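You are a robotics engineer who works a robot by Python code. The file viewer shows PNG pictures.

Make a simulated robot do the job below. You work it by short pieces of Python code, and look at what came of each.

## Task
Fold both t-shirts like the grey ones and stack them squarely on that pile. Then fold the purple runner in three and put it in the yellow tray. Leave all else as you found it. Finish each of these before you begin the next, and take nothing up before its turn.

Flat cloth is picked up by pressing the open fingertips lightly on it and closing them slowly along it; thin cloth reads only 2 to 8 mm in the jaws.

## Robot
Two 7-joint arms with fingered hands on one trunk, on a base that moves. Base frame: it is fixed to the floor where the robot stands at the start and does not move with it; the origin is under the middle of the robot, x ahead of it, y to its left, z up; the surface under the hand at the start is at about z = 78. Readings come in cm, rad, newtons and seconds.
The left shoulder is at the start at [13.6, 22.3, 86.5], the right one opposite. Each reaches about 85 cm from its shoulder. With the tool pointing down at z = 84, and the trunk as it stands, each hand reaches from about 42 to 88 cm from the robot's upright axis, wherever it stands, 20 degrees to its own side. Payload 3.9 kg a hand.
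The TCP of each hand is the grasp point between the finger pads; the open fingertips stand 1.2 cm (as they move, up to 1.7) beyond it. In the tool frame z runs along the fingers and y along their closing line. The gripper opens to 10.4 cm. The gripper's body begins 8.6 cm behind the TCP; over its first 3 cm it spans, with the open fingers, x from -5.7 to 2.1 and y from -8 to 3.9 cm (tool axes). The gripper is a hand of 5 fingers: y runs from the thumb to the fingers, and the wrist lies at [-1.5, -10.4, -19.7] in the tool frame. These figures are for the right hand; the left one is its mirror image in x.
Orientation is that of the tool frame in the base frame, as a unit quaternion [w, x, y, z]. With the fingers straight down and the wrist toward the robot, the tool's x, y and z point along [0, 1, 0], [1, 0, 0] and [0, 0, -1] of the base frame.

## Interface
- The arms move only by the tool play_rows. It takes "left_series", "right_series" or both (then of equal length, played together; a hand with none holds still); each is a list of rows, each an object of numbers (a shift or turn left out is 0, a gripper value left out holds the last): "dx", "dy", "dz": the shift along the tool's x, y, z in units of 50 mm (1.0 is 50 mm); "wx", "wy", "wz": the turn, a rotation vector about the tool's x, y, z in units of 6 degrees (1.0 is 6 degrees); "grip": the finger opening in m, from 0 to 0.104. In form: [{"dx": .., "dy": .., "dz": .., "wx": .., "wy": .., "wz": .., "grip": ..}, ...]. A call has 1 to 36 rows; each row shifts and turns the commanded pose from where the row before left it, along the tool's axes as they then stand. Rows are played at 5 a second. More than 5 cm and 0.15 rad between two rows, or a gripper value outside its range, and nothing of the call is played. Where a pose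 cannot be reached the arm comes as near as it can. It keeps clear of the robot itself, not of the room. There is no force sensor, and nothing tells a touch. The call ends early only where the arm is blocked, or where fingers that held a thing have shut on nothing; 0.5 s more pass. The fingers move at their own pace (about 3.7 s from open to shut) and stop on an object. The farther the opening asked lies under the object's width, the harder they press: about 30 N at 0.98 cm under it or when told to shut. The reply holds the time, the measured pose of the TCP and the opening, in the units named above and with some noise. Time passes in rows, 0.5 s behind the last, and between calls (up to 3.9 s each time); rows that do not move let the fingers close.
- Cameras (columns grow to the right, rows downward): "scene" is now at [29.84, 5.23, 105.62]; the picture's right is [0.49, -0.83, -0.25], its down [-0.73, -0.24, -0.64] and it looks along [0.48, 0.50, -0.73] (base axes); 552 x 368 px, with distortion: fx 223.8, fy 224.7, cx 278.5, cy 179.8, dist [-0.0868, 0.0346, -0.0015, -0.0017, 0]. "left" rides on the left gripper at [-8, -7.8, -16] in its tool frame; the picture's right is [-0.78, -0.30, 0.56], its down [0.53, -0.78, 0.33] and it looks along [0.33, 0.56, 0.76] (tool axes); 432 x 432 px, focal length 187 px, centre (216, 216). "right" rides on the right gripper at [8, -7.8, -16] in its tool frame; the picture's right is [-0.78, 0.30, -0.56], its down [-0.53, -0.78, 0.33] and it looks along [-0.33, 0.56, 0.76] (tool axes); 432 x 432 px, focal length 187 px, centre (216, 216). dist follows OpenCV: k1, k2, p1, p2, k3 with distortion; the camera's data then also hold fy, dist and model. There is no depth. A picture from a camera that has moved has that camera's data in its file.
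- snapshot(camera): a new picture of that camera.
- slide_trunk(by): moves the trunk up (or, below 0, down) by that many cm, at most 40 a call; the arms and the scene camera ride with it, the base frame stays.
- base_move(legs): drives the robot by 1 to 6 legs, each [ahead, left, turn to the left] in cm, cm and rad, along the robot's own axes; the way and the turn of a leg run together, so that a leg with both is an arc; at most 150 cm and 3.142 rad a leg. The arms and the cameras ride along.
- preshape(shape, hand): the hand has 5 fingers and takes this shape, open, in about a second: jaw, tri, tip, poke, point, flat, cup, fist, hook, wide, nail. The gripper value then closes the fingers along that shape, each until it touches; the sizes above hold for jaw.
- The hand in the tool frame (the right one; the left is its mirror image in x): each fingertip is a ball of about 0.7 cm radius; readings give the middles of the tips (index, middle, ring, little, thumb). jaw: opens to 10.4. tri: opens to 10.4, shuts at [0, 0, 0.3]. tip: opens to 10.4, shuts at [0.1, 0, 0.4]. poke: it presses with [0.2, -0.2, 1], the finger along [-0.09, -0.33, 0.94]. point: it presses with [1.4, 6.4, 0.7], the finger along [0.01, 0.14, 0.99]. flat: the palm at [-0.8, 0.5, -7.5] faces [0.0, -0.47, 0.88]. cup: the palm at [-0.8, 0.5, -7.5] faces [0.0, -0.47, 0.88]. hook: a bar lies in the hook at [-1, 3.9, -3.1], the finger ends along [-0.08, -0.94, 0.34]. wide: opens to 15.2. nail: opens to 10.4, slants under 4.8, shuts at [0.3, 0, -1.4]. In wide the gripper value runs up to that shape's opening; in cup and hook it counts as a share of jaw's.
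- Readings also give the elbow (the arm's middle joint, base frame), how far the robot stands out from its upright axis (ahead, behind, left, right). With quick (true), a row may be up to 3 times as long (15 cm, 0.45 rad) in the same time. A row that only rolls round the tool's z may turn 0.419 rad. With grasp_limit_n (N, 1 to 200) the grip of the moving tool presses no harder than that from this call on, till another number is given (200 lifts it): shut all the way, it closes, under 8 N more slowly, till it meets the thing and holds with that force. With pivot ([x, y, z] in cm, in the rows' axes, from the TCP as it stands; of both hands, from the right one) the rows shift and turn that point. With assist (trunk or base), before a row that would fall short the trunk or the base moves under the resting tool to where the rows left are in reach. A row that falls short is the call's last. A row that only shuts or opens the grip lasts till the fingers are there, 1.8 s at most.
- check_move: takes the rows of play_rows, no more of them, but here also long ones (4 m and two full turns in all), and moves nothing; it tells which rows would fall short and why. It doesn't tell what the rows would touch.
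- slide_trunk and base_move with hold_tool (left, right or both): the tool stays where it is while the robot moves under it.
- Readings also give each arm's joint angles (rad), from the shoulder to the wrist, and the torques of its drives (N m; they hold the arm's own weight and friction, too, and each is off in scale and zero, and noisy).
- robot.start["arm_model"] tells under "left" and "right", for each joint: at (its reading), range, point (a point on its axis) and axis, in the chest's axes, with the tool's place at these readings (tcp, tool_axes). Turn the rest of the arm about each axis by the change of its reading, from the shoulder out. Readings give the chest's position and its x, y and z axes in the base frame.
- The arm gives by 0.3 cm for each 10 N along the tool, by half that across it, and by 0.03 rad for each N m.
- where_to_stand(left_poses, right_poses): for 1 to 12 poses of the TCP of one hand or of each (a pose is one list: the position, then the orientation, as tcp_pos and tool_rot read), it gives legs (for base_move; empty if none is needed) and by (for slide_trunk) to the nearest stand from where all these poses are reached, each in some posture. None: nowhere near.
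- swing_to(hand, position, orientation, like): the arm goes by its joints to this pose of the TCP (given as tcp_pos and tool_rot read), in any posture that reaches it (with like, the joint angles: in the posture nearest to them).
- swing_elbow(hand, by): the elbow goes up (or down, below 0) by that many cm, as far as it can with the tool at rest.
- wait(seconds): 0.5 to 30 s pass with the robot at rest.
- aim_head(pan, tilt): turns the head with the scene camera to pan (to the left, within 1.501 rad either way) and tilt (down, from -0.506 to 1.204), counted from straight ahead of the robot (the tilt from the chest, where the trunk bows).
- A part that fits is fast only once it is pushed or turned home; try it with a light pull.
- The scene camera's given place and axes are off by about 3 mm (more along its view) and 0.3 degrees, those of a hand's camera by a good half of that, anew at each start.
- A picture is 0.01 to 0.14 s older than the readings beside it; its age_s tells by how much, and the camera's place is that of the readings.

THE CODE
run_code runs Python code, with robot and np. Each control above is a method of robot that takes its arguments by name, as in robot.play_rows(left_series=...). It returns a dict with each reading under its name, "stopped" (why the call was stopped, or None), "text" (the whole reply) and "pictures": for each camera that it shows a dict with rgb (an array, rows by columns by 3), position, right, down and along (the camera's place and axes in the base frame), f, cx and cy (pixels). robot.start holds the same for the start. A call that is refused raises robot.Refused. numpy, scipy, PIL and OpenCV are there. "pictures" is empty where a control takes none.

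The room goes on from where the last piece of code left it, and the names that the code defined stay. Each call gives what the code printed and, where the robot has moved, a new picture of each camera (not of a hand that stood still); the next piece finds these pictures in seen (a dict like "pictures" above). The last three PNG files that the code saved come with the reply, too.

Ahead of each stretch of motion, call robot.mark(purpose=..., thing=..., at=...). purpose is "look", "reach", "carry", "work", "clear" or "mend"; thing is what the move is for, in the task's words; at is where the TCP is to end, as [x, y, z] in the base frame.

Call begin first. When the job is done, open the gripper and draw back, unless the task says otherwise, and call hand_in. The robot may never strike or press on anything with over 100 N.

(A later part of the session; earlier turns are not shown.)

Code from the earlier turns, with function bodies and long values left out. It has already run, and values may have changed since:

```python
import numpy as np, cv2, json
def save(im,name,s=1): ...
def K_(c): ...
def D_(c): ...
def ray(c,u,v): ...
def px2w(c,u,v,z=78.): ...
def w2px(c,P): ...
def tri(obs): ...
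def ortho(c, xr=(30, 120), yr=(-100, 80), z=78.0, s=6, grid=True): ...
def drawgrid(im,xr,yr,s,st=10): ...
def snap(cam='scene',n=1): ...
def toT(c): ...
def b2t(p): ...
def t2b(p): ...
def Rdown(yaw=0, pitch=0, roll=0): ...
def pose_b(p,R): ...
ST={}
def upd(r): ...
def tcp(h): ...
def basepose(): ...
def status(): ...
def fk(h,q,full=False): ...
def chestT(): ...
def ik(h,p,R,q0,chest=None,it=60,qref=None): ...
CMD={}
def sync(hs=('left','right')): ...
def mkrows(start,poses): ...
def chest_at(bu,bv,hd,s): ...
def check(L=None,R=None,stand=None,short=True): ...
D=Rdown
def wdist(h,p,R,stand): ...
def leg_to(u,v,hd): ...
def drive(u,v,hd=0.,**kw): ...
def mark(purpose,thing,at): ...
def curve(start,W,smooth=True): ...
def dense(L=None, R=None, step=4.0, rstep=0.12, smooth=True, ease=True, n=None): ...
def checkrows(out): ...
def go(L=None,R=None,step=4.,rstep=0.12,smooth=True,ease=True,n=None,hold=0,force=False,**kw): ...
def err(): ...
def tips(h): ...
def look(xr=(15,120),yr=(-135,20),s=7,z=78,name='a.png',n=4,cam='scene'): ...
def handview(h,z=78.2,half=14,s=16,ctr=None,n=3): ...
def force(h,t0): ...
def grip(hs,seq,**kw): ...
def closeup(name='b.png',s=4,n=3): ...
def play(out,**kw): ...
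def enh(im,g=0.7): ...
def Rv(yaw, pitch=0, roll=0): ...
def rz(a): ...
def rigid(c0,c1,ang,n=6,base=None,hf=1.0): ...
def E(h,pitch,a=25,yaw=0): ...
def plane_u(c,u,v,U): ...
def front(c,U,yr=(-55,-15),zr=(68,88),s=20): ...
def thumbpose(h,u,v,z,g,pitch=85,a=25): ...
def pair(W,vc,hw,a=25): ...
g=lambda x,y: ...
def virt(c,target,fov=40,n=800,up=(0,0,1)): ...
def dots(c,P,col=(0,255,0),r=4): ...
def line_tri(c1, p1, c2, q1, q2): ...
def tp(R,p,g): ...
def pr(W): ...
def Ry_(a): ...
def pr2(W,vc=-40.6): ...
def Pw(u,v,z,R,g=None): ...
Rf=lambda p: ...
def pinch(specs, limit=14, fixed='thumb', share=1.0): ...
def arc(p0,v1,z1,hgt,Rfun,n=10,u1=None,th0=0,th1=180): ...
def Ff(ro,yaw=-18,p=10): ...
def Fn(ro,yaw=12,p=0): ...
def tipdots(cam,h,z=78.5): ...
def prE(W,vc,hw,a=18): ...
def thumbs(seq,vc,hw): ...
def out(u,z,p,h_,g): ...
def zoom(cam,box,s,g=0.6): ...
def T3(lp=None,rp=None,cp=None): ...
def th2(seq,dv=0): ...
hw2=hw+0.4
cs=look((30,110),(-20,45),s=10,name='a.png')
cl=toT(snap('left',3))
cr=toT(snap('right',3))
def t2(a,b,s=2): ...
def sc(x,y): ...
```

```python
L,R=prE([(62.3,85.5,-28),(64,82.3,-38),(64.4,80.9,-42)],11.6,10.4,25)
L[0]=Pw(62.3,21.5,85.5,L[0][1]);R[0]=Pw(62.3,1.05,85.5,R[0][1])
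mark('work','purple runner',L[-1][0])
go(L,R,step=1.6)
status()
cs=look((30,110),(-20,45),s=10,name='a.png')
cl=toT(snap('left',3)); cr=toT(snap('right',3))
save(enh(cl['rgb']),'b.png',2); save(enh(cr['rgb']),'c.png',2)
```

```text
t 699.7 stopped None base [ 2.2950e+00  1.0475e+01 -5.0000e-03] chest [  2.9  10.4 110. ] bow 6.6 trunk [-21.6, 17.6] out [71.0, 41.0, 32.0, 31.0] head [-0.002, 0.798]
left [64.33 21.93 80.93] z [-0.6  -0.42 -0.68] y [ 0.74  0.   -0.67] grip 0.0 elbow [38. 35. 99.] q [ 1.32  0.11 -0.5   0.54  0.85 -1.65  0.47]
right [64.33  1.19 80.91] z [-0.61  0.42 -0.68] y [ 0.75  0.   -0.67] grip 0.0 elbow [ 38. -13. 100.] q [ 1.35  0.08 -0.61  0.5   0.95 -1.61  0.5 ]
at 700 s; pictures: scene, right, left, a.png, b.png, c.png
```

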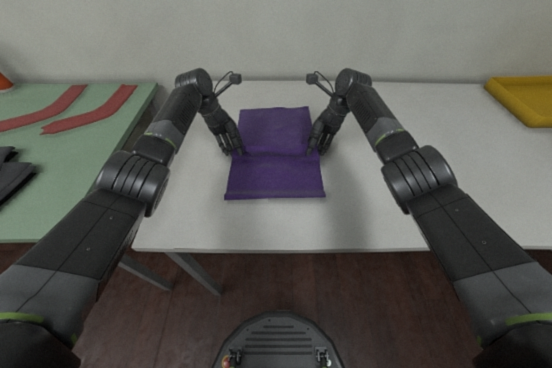

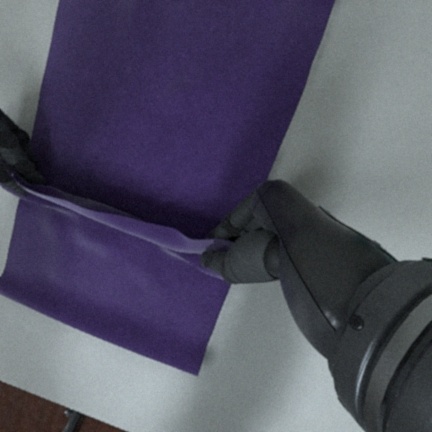

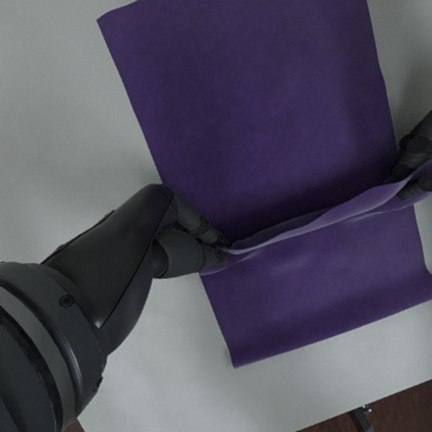

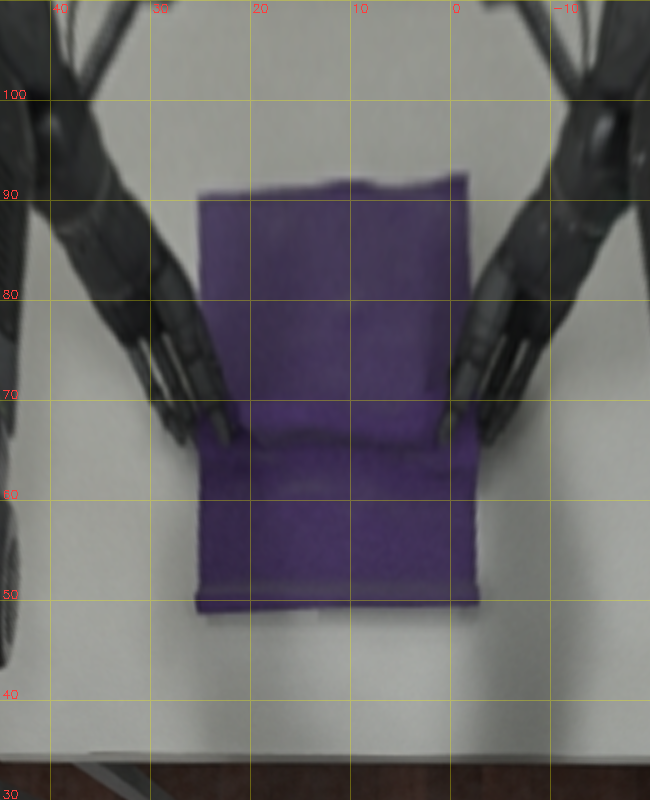

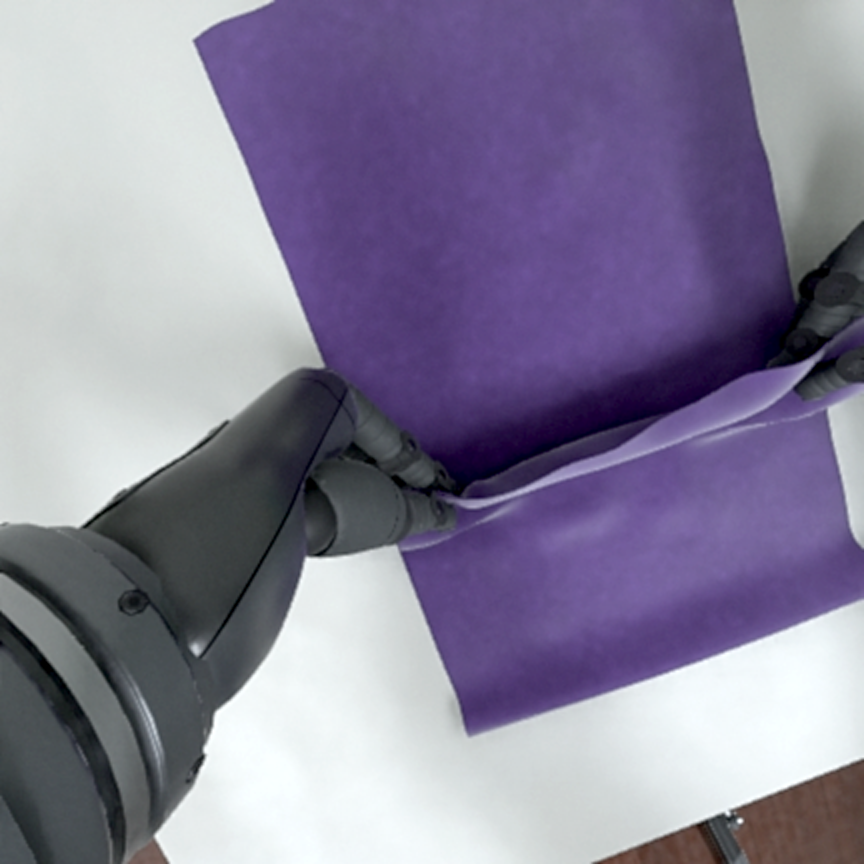

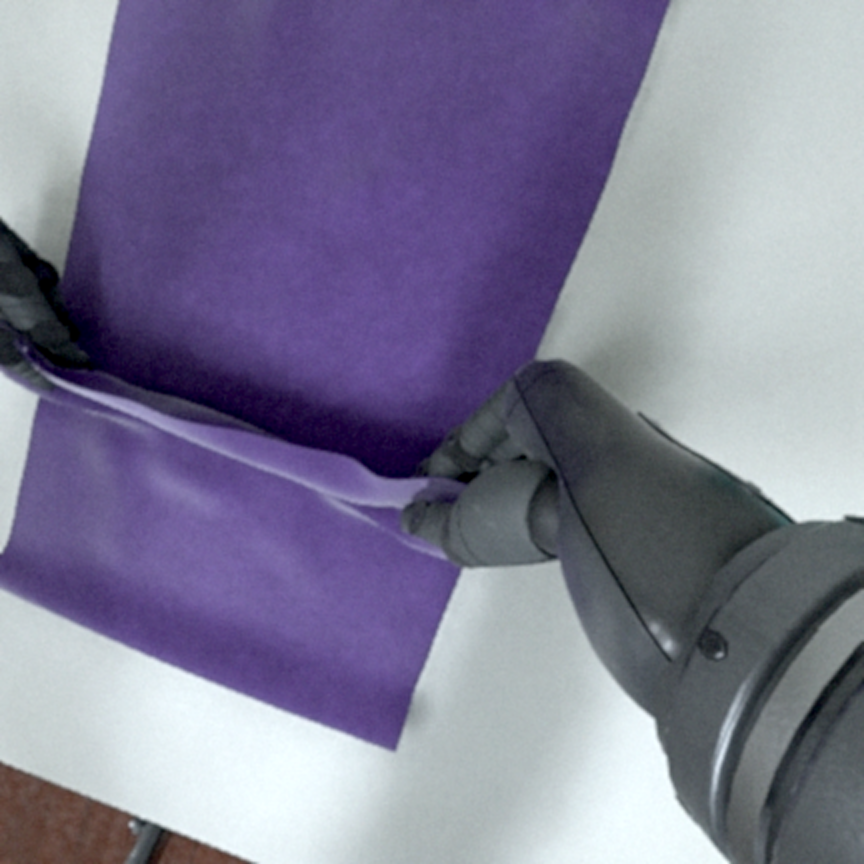

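```python
def lr(W,vl,vr,a=25):
    return ([Pw(u,vl+dv,z,E('left',p,a),g) for u,z,p,g,dv in W],[Pw(u,vr-dv,z,E('right',p,a),g) for u,z,p,g,dv in W])
W=[(64.25,81.05,-42,1.3,0),(64.0,81.25,-42,1.6,0),(63.9,81.35,-42,1.8,0),(63.9,81.35,-42,1.8,0),
   (64.6,81.25,-40,1.8,0),(65.6,81.15,-37,1.8,0),(66.7,81.05,-34,1.8,0),(67.8,81.0,-31,1.8,0),(69,80.95,-28,1.8,0),(70.2,80.95,-25,1.8,0),(71.5,81.3,-21,1.9,0),(72.8,82.3,-16,2.1,0),(74,84,-11,2.3,0),(75,86,-6,2.4,0),(75.5,87.5,-2,2.4,0)]
L,R=lr(W,22.0,1.2)
print(check(L,R))
mark('clear','purple runner',L[-1][0])
go(L,R,n=len(W),ease=False,smooth=False)
status()
cs=look((30,110),(-20,45),s=10,name='a.png')
cl=toT(snap('left',3)); cr=toT(snap('right',3))
save(enh(cl['rgb']),'b.png',2); save(enh(cr['rgb']),'c.png',2)
```

```text
every row is in reach
t 703.9 stopped None base [ 2.2950e+00  1.0475e+01 -5.0000e-03] chest [  2.9  10.4 110. ] bow 6.6 trunk [-21.6, 17.6] out [79.0, 41.0, 34.0, 34.0] head [-0.002, 0.798]
left [75.47 22.03 87.55] z [-0.03 -0.42 -0.91] y [ 1.    0.   -0.04] grip 2.45 elbow [37. 38. 98.] q [ 1.25  0.18 -0.48  0.86  0.74 -1.19  0.39]
right [75.51  1.23 87.6 ] z [-0.04  0.43 -0.9 ] y [ 1.    0.   -0.04] grip 2.24 elbow [ 37. -16.  98.] q [ 1.28  0.17 -0.59  0.83  0.8  -1.14  0.45]
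at 704 s; pictures: scene, right, left, a.png, b.png, c.png
```

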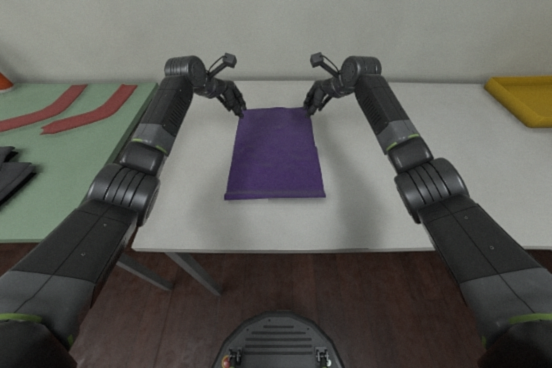

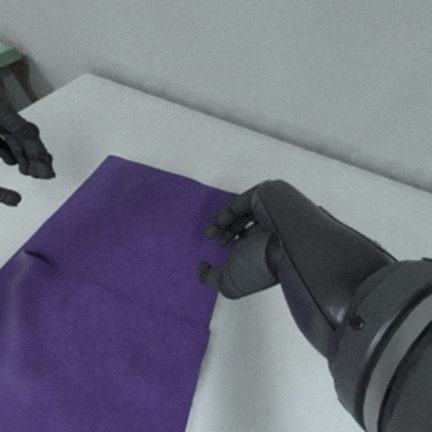

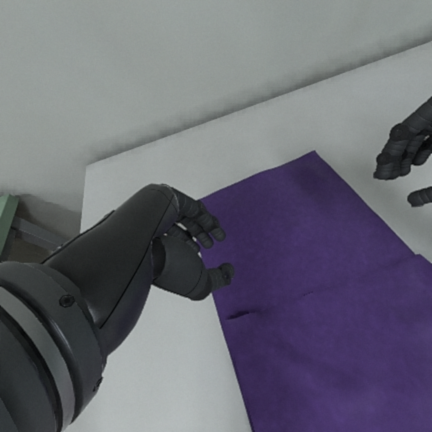

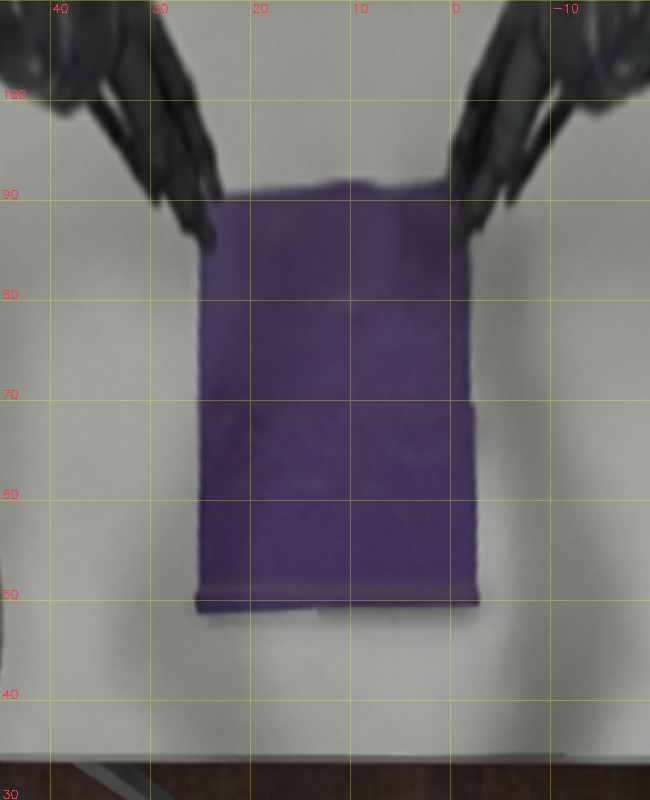

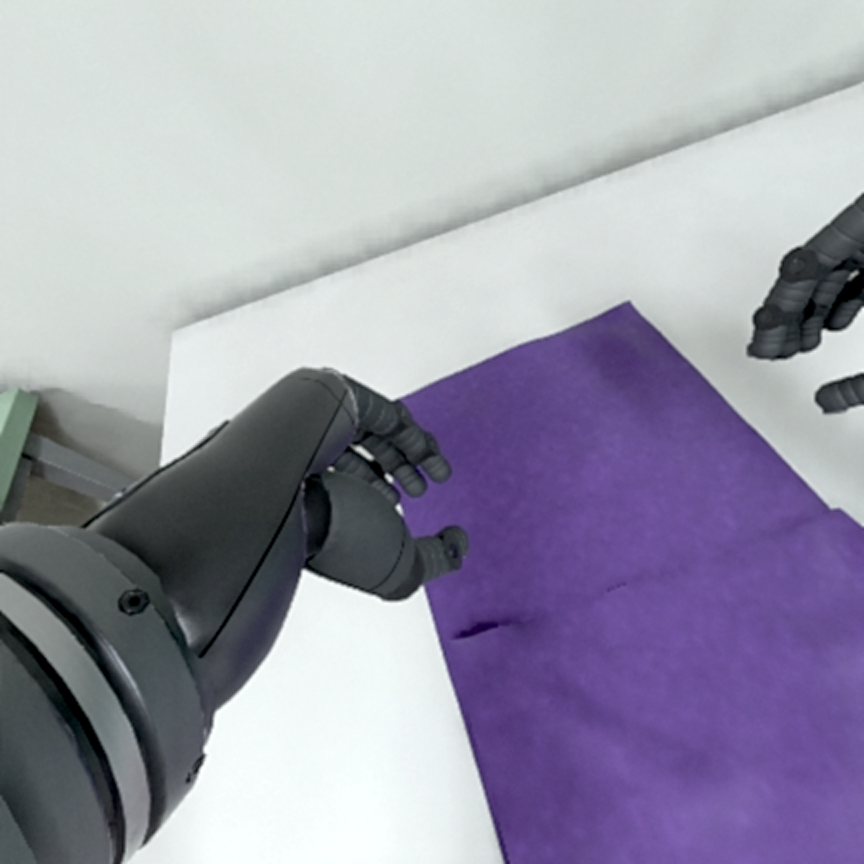

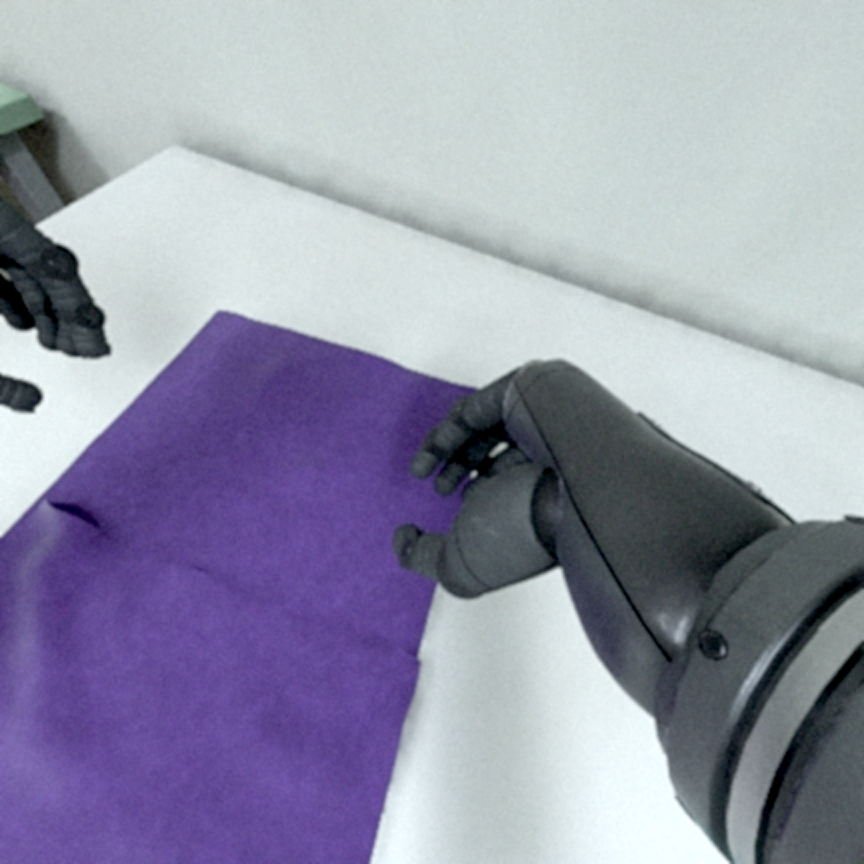

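```python
def pw(c,x,y,z=78.4): return np.round(px2w(c,x/2-.25,y/2-.25,z),1)
print('flap end',pw(cl,445,640,78.6),pw(cl,500,625,78.6),pw(cl,615,588,78.6),pw(cl,838,508,78.6),'|',pw(cr,46,501,78.6),pw(cr,200,570,78.6),pw(cr,418,657,78.6))
print('far edge',pw(cl,400,400),pw(cl,470,370),pw(cl,530,342),pw(cl,580,324),pw(cl,629,301),'|',pw(cr,219,311),pw(cr,300,334),pw(cr,370,353),pw(cr,420,372),pw(cr,476,388))
print(t2((838,508),(418,657)))
save(np.hstack([np.array(ortho(c,(55,100),(-10,32),z=78.4,s=13)) for c in (cl,cr)]),'a.png')
```

```text
flap end [70.2 24.8 78.6] [69.9 21.2 78.6] [69.5 13.5 78.6] [69.3 -1.7 78.6] | [70.  24.3 78.6] [69.4 13.  78.6] [69.3 -1.9 78.6]
far edge [89.8 22.6 78.4] [90.3 15.5 78.4] [91.   9.2 78.4] [91.   4.1 78.4] [91.6 -1.2 78.4] | [89.7 25.  78.4] [90.5 17.3 78.4] [91.2 10.5 78.4] [91.1  5.5 78.4] [91.7 -0.  78.4]
(array([69.30715979, -1.98162577, 78.30492059]), [array([0. , 0.1]), array([ 0. , -0.1])])
at 704 s; pictures: a.png
```

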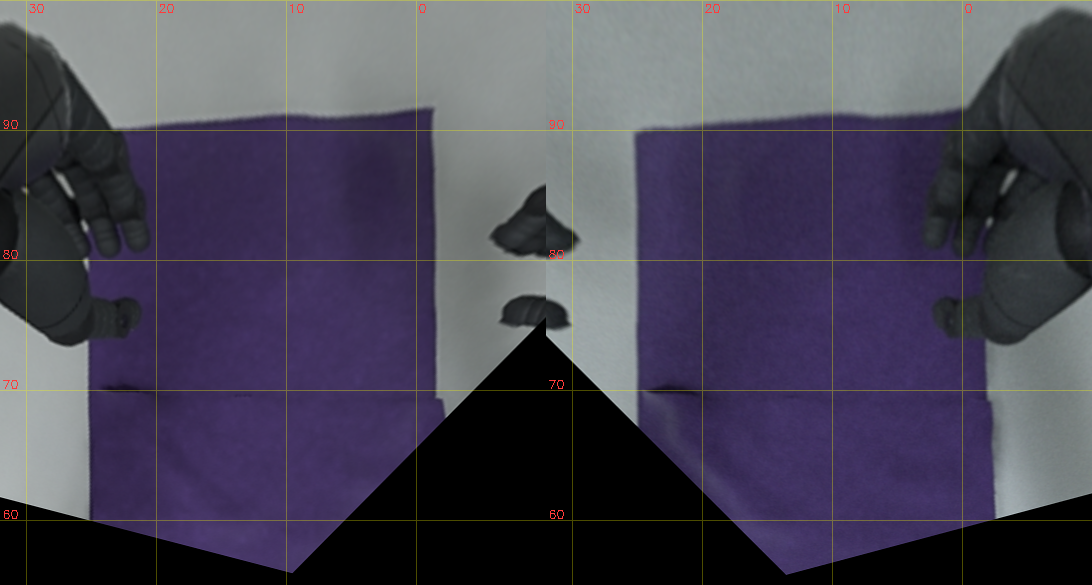

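```python
RL=D(-8,0);RR=D(12,0)
def edge_u(v): return np.interp(v,[-1.3,4,10,17,25],[91.7,91.1,91.1,90.45,89.8])
g0=2.5
def farpose(h,v,R,z,inside=0.5,g=g0):
    y=R[:,1]; f=np.array([edge_u(v)-inside,v,z])   # point between index and middle tips
    p=f-(g/2+0.7)*np.array([y[0],y[1],0]); return (p,R,g)
pl=farpose('left',22.5,RL,79.05); pr=farpose('right',1.3,RR,79.05)
print(pl[0],pr[0])
for bu in (14,15,16):
    print(bu,check([Pw(88,22.5,84,RL),pl],[Pw(89,1,84,RR),pr],stand=(bu,11.3,0,21.6)))
```

```text
[87.57210227 22.77138755 79.05      ] [88.99827256  0.8945722  79.05      ]
14 every row is in reach
15 every row is in reach
16 every row is in reach
at 704 s; pictures: scene
```

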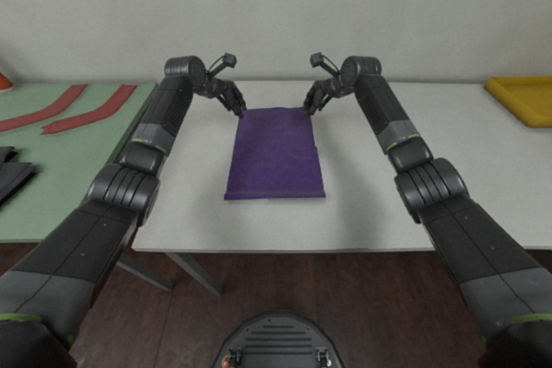

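```python
mark('reach','purple runner',pl[0])
drive(15.0,10.9,0.0)
status()
up=lambda p,dz:(p[0]+np.array([0,0,dz]),p[1],p[2])
go([up(pl,2.2)],[up(pr,2.2)],step=2.0)
status()
cl=toT(snap('left',3)); cr=toT(snap('right',3))
print(tips('left').round(1));print(tips('right').round(1))
save(tipdots(cl,'left',78.4)[600:1400,500:1400],'b.png'); save(tipdots(cr,'right',78.4)[600:1400,330:1230],'c.png')
save(np.hstack([np.array(ortho(c,(75,100),(-10,32),z=78.4,s=13)) for c in (cl,cr)]),'a.png')
```

```text
t 706.0 stopped None base [1.4686e+01 1.0998e+01 3.0000e-03] chest [ 15.3  10.9 110. ] bow 6.5 trunk [-21.6, 17.5] out [79.0, 41.0, 34.0, 34.0] head [-0.002, 0.798]
left [87.94 22.79 87.63] z [-0.03 -0.42 -0.91] y [ 1.    0.   -0.04] grip 2.45 elbow [49. 38. 98.] q [ 1.25  0.18 -0.48  0.86  0.74 -1.19  0.39]
right [88.03  2.03 87.64] z [-0.04  0.43 -0.9 ] y [ 1.    0.01 -0.04] grip 2.24 elbow [ 50. -16.  98.] q [ 1.28  0.17 -0.59  0.83  0.8  -1.14  0.45]
t 707.8 stopped None base [1.4686e+01 1.0998e+01 3.0000e-03] chest [ 15.4  10.9 110. ] bow 6.6 trunk [-21.6, 17.5] out [80.0, 41.0, 33.0, 31.0] head [-0.002, 0.798]
left [87.6  22.79 81.23] z [ 0. -0. -1.] y [ 0.99 -0.14  0.  ] grip 2.55 elbow [49. 36. 97.] q [ 1.23  0.13 -0.69  0.84  0.51 -1.14  0.28]
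right [89.02  0.92 81.18] z [ 0.  0. -1.] y [0.98 0.21 0.  ] grip 2.31 elbow [ 50. -13.  99.] q [ 1.32  0.08 -0.78  0.66  0.63 -1.04  0.19]
[[89.6 22.  80.8]
 [89.8 23.6 80.9]
 [90.  25.3 81.2]
 [90.3 26.8 82.5]
 [85.6 23.1 80.9]]
[[90.7  1.9 80.8]
 [91.1  0.3 80.8]
 [91.5 -1.4 81.2]
 [92.1 -2.7 82.4]
 [87.   0.6 80.8]]
at 708 s; pictures: scene, right, left, b.png, c.png, a.png
```

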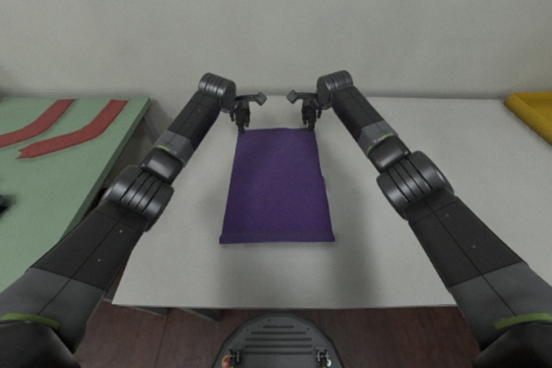

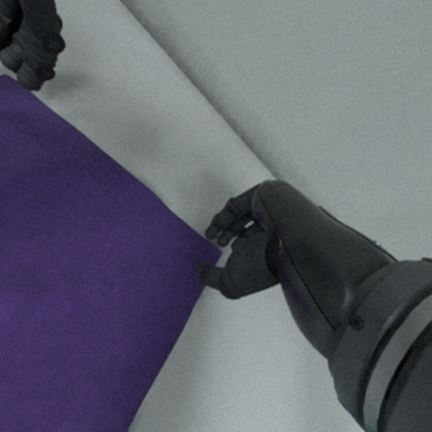

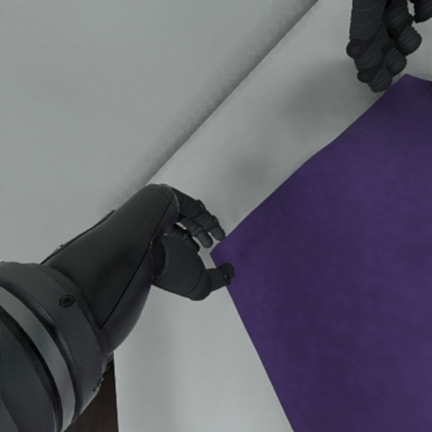

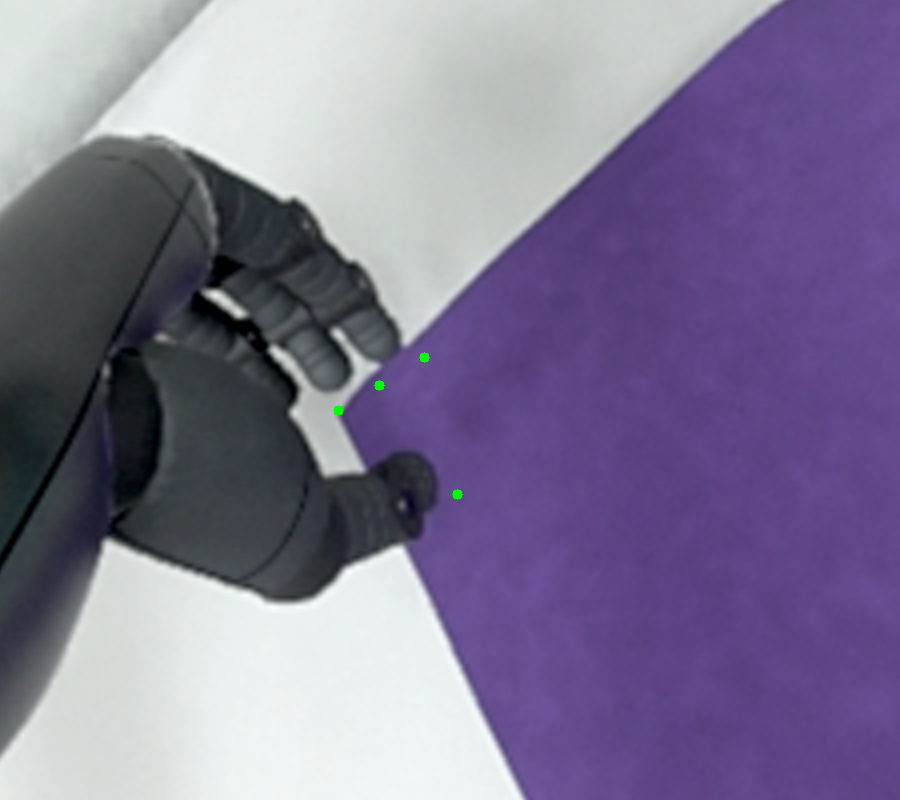

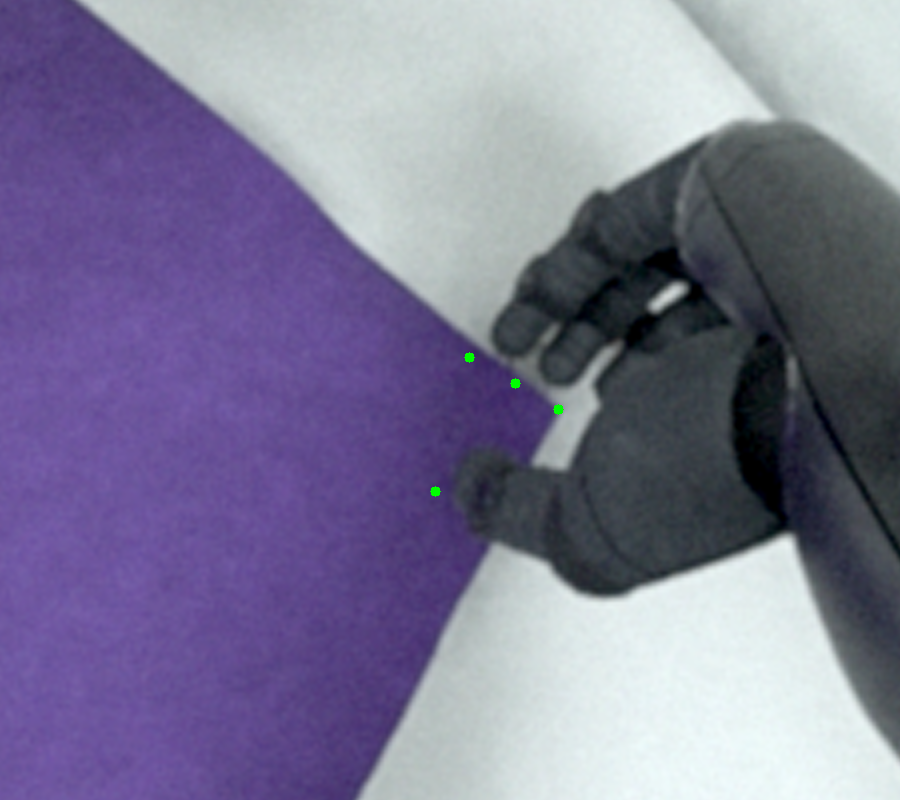

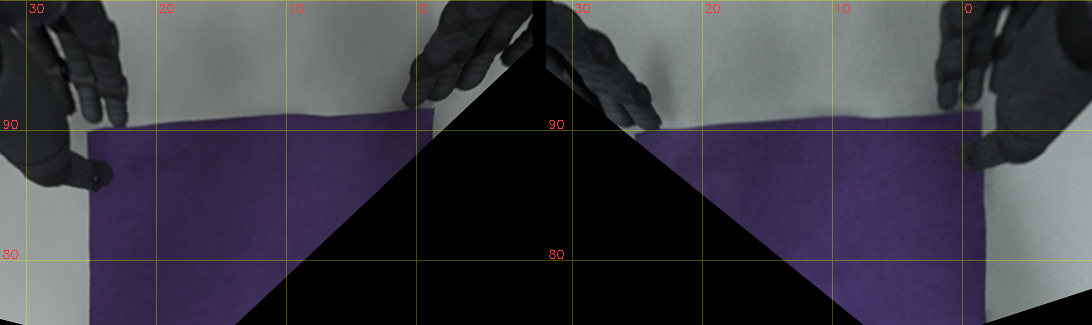

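```python
pl=(pl[0]+np.array([-0.25,-0.2,0]),RL,2.6); pr=(pr[0]+np.array([-0.2,0.2,0]),RR,2.6)
go([pl],[pr],step=0.8)
print(tips('left').round(2)[[0,1,4]],tips('right').round(2)[[0,1,4]])
pinch({'left':pl,'right':pr},limit=13,fixed='thumb')
status()
cl=toT(snap('left',3)); cr=toT(snap('right',3))
save(enh(cl['rgb'][170:330,140:320]),'b.png',5); save(enh(cr['rgb'][170:330,112:292]),'c.png',5)
```

```text
[[89.28 21.67 78.84]
 [89.49 23.36 78.93]
 [85.24 22.78 78.92]] [[90.69  2.07 78.9 ]
 [90.99  0.42 78.9 ]
 [86.84  0.72 78.91]]
STOPPED: stopped in row 2 (left hand): the held thing left the tool; the commanded pose is now the measured one | t: 713.1
left_tcp_pos: [69.47, 56.67, 79.31]
left_tool_rot: [0.003, 0.596, 0.803, 0.0]
left_grip_width: 0.0
left_shape: jaw
left_fingertips: [[-0.85, 0.53, 0.49], [1.04, 0.19, 0.32], [2.83, -0.03, 0.09], [4.34, 0.17, -1.19], [-0.02, 0.1, 0.35]]
left_joint angles: [1.18, 0.141, -0.691, 0.878, 0.49, -1.126, 0.304]
left_joint torques: [26.45, -0.11, 2.7, 6.91, -0.26, 0.38, 0.03]
left_elbow: [28.7, 53.3, 95.3]
right_tcp_pos: [79.8, 37.69, 79.24]
right_tool_rot: [0.0, 0.449, 0.893, 0.002]
right_grip_
Traceback (most recent call last):
  File "code199", line 4, in <module>
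    pinch({'left':pl,'right':pr},limit=13,fixed='thumb')
    ~~~~~^^^^^^^^^^^^^^^^^^^^^^^^^^^^^^^^^^^^^^^^^^^^^^^
  File "code117", line 13, in pinch
    grip(tuple(specs.keys()),[0,0],grasp_limit_n=limit)
    ~~~~^^^^^^^^^^^^^^^^^^^^^^^^^^^^^^^^^^^^^^^^^^^^^^^
  File "code20", line 3, in grip
    return play({h:[(CMD[h][0],CMD[h][1],g) for g in seq] for h in hs},**kw)
  File "code31", line 6, in play
    if r['stopped']: raise RuntimeError('stopped: '+str(r['stopped']))
                     ^^^^^^^^^^^^^^^^^^^^^^^^^^^^^^^^^^^^^^^^^^^^^^^^^
RuntimeError: stopped: stopped in row 2 (left hand): the held thing left the tool; the commanded pose is now the measured one
at 713 s; pictures: scene, right, left
```

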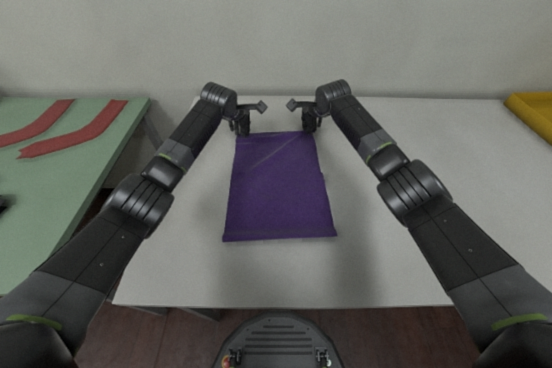

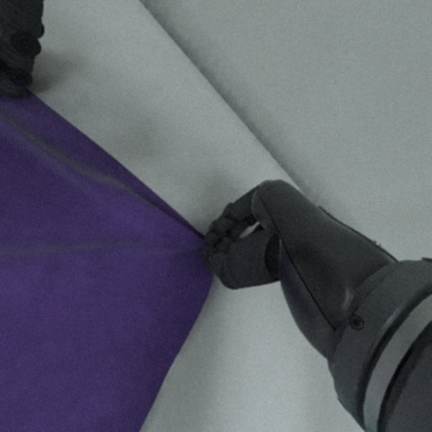

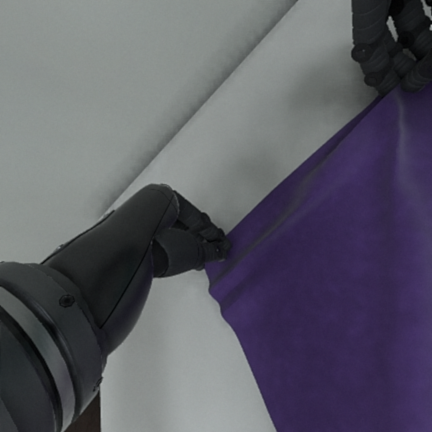

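```python
sync(); status()
print(tips('left').round(2)); print(tips('right').round(2))
cl=toT(snap('left',4)); cr=toT(snap('right',4))
cs=look((35,100),(-12,35),s=13,name='a.png',z=78.4)
save(np.hstack([enh(cl['rgb'][170:350,140:300]),enh(cr['rgb'][170:350,132:292])]),'b.png',4.5)
save(np.hstack([enh(cl['rgb'][20:150,310:432]),enh(cr['rgb'][20:150,0:122])]),'c.png',6)
```

```text
t 713.1 stopped stopped in row 2 (left hand): the held thing left the tool; the commanded pose is now the measured one base [1.4686e+01 1.0998e+01 3.0000e-03] chest [ 15.3  10.9 110. ] bow 6.5 trunk [-21.6, 17.5] out [79.0, 41.0, 33.0, 32.0] head [-0.002, 0.798]
left [86.75 22.64 79.31] z [ 0.   -0.01 -1.  ] y [ 0.99 -0.13  0.  ] grip 0.0 elbow [48. 37. 95.] q [ 1.18  0.14 -0.69  0.88  0.49 -1.13  0.3 ]
right [88.25  1.08 79.24] z [ 0.  0. -1.] y [0.98 0.21 0.  ] grip 0.8 elbow [ 50. -13.  98.] q [ 1.27  0.09 -0.78  0.7   0.61 -1.03  0.22]
[[87.16 21.72 78.83]
 [87.08 23.64 78.99]
 [87.1  25.45 79.21]
 [87.5  26.92 80.48]
 [86.84 22.6  78.96]]
[[89.23  1.83 78.82]
 [89.59  0.28 78.96]
 [89.38 -1.54 79.23]
 [89.92 -2.99 80.42]
 [87.86  1.23 79.17]]
at 718 s; pictures: a.png, b.png, c.png
```

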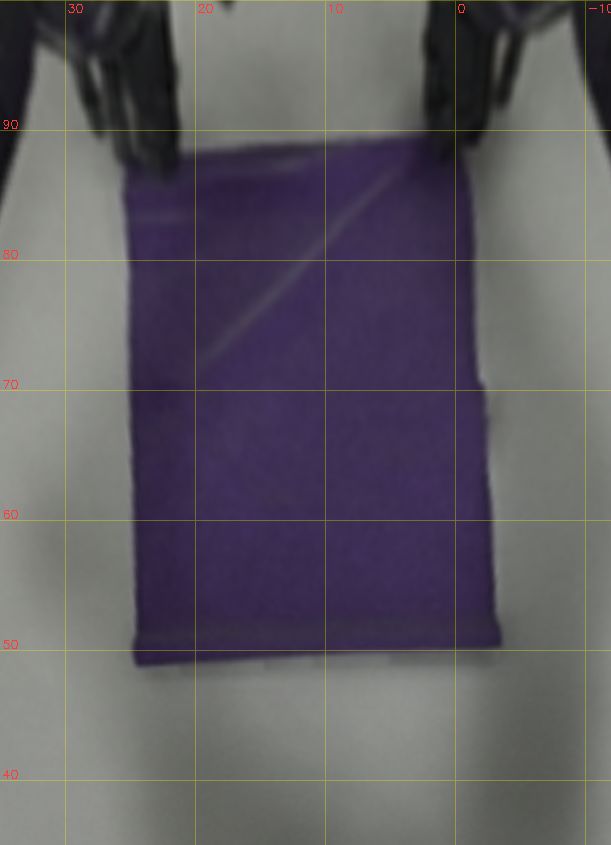

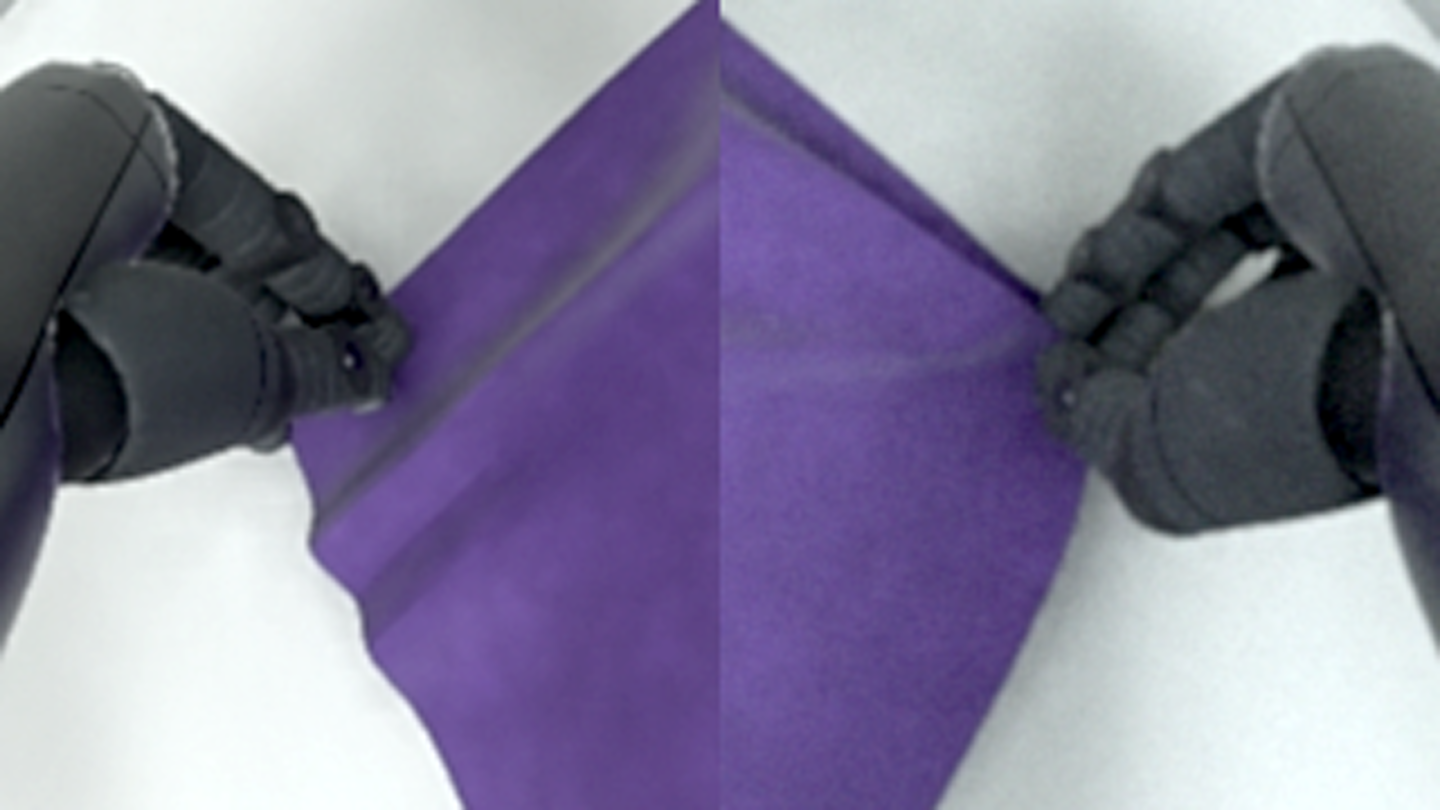

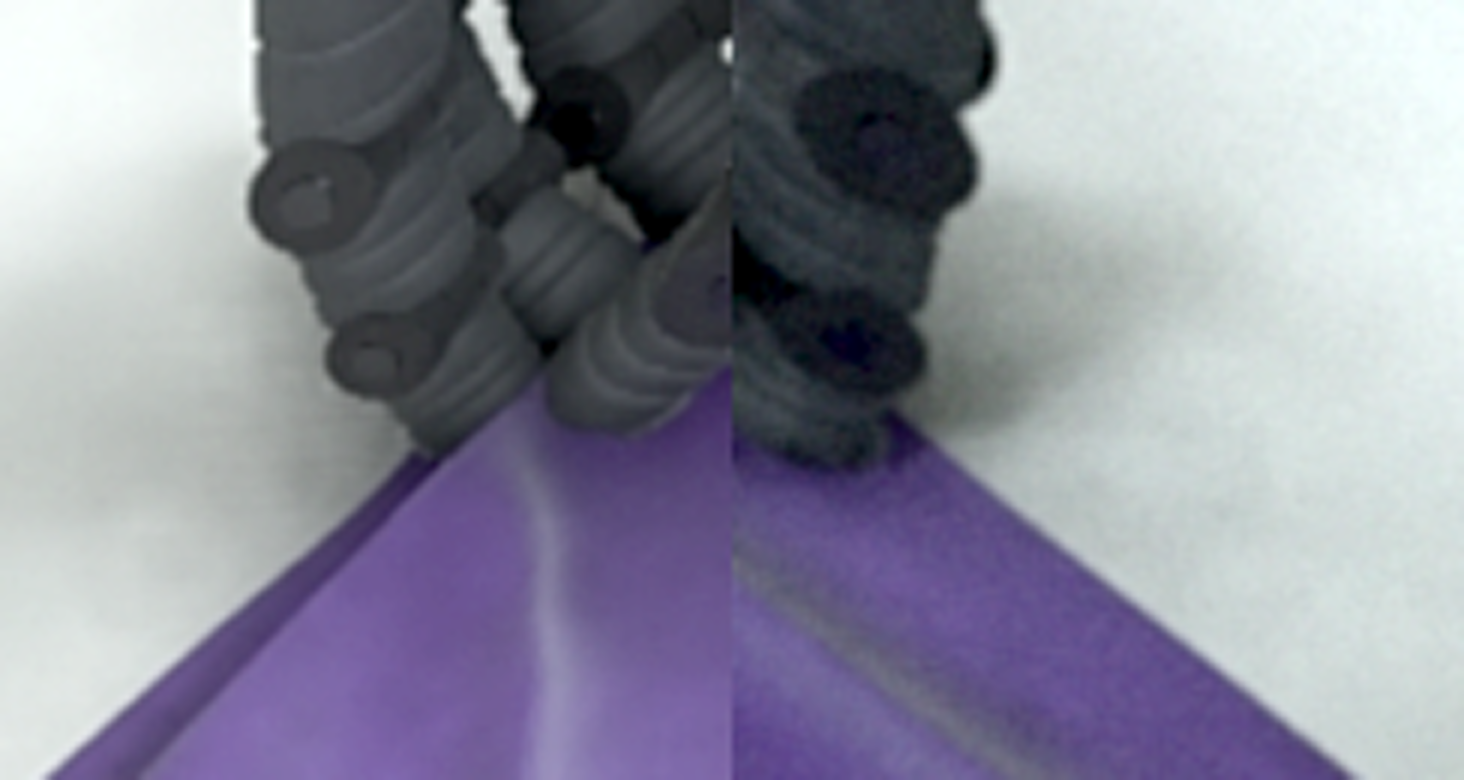

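```python
mark('mend','purple runner',(85.6,22.5,79.05))
RL=D(-8,-4)
p0=CMD['left'][0].copy()
W=[(p0+np.array([0,0,0.8]),CMD['left'][1],0),(p0+np.array([0,0,1.7]),D(-8,-1),1.3)]+[(np.array([86.75-0.16*i,22.6,81.2]),D(-8,-1-0.5*i),1.3+0.45*i) for i in range(1,7)]
go(W,None,n=len(W),ease=False,smooth=False)
status()
cl=toT(snap('left',4)); cr=toT(snap('right',4))
print(tips('left').round(2))
save(tipdots(cl,'left',78.4)[600:1400,500:1400],'b.png')
save(np.hstack([np.array(ortho(c,(72,100),(-10,32),z=78.4,s=15)) for c in (cl,cr)]),'a.png')
save(enh(cr['rgb'][40:200,0:160]),'c.png',5)
```

```text
t 720.3 stopped None base [1.4686e+01 1.0998e+01 3.0000e-03] chest [ 15.3  10.9 110. ] bow 6.5 trunk [-21.6, 17.5] out [79.0, 41.0, 33.0, 32.0] head [-0.002, 0.798]
left [85.85 22.62 81.16] z [-0.07  0.   -1.  ] y [ 0.99 -0.14 -0.07] grip 3.88 elbow [49. 36. 97.] q [ 1.23  0.13 -0.68  0.87  0.52 -1.23  0.28]
right [88.24  1.07 79.24] z [ 0.  0. -1.] y [0.98 0.21 0.  ] grip 0.77 elbow [ 50. -13.  98.] q [ 1.27  0.09 -0.78  0.7   0.61 -1.03  0.22]
[[88.39 21.64 80.6 ]
 [88.62 23.35 80.55]
 [89.05 24.94 80.94]
 [89.6  26.32 82.15]
 [83.2  23.09 81.07]]
at 720 s; pictures: scene, left, b.png, a.png, c.png
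```

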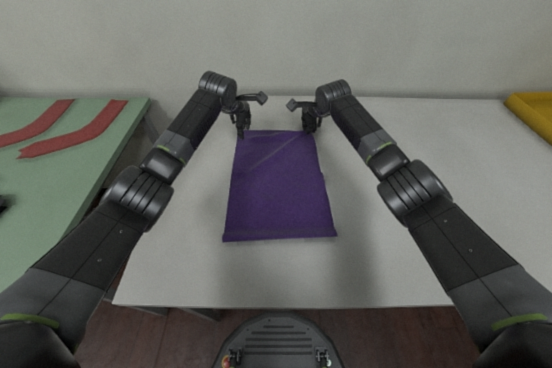

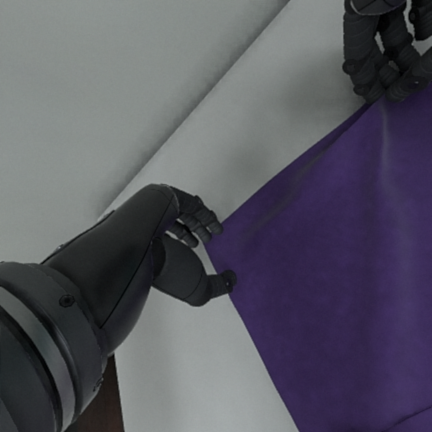

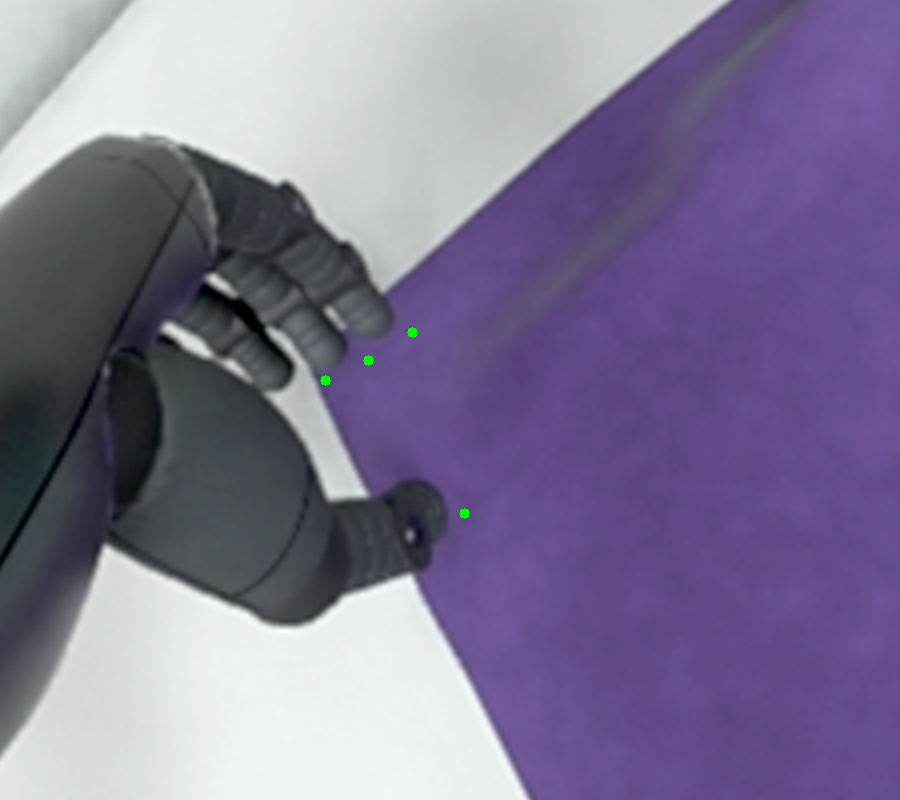

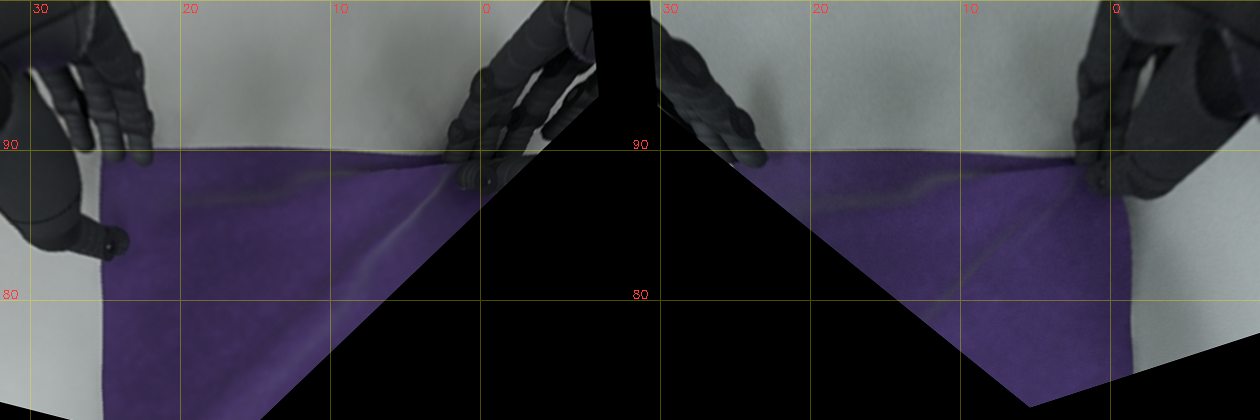

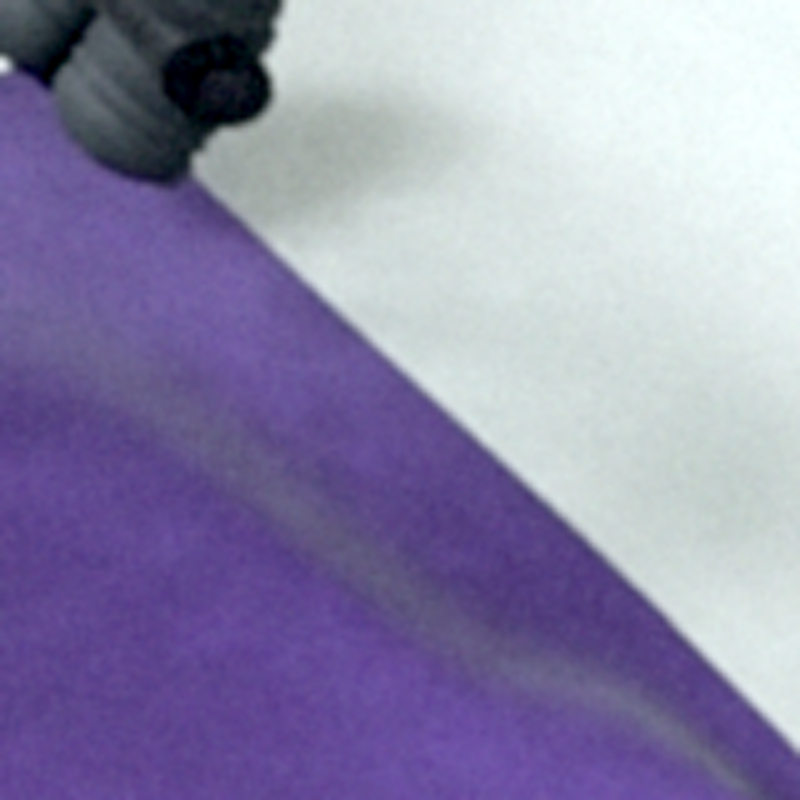

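```python
RL=D(-8,2.5)
g=3.4
pl=(np.array([89.2-(g/2+0.75),22.5,79.0]),RL,g)
go([(pl[0]+np.array([0,0,1.2]),RL,g),pl],None,step=0.8)
print(tips('left').round(2)[[0,1,4]], ST['left_grip_width'])
try:
    pinch({'left':pl},limit=13,fixed='thumb')
except RuntimeError as e: print(e); sync()
status(); print(tips('left').round(2)[[0,1,4]])
cl=toT(snap('left',4)); cr=toT(snap('right',4))
save(np.hstack([enh(cl['rgb'][170:350,140:300]),enh(cr['rgb'][170:350,132:292])]),'b.png',4.5)
save(np.hstack([enh(cl['rgb'][20:150,310:432]),enh(cr['rgb'][20:150,0:122])]),'c.png',6)
```

```text
[[89.14 21.6  79.08]
 [89.32 23.25 79.  ]
 [84.45 22.85 78.97]] 3.36
t 725.5 stopped None base [1.4686e+01 1.0998e+01 3.0000e-03] chest [ 15.2  10.9 110. ] bow 6.5 trunk [-21.6, 17.5] out [79.0, 41.0, 35.0, 32.0] head [-0.002, 0.798]
left [85.74 22.59 79.26] z [ 0.05 -0.01 -1.  ] y [ 0.99 -0.14  0.05] grip 0.0 elbow [47. 38. 93.] q [ 1.12  0.18 -0.69  1.01  0.45 -1.13  0.35]
right [88.22  1.06 79.24] z [ 0.  0. -1.] y [0.98 0.21 0.  ] grip 0.77 elbow [ 50. -13.  98.] q [ 1.27  0.09 -0.78  0.7   0.61 -1.02  0.22]
[[85.87 21.65 78.87]
 [85.87 23.55 78.91]
 [85.58 22.61 78.96]]
at 725 s; pictures: scene, left, b.png, c.png
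```

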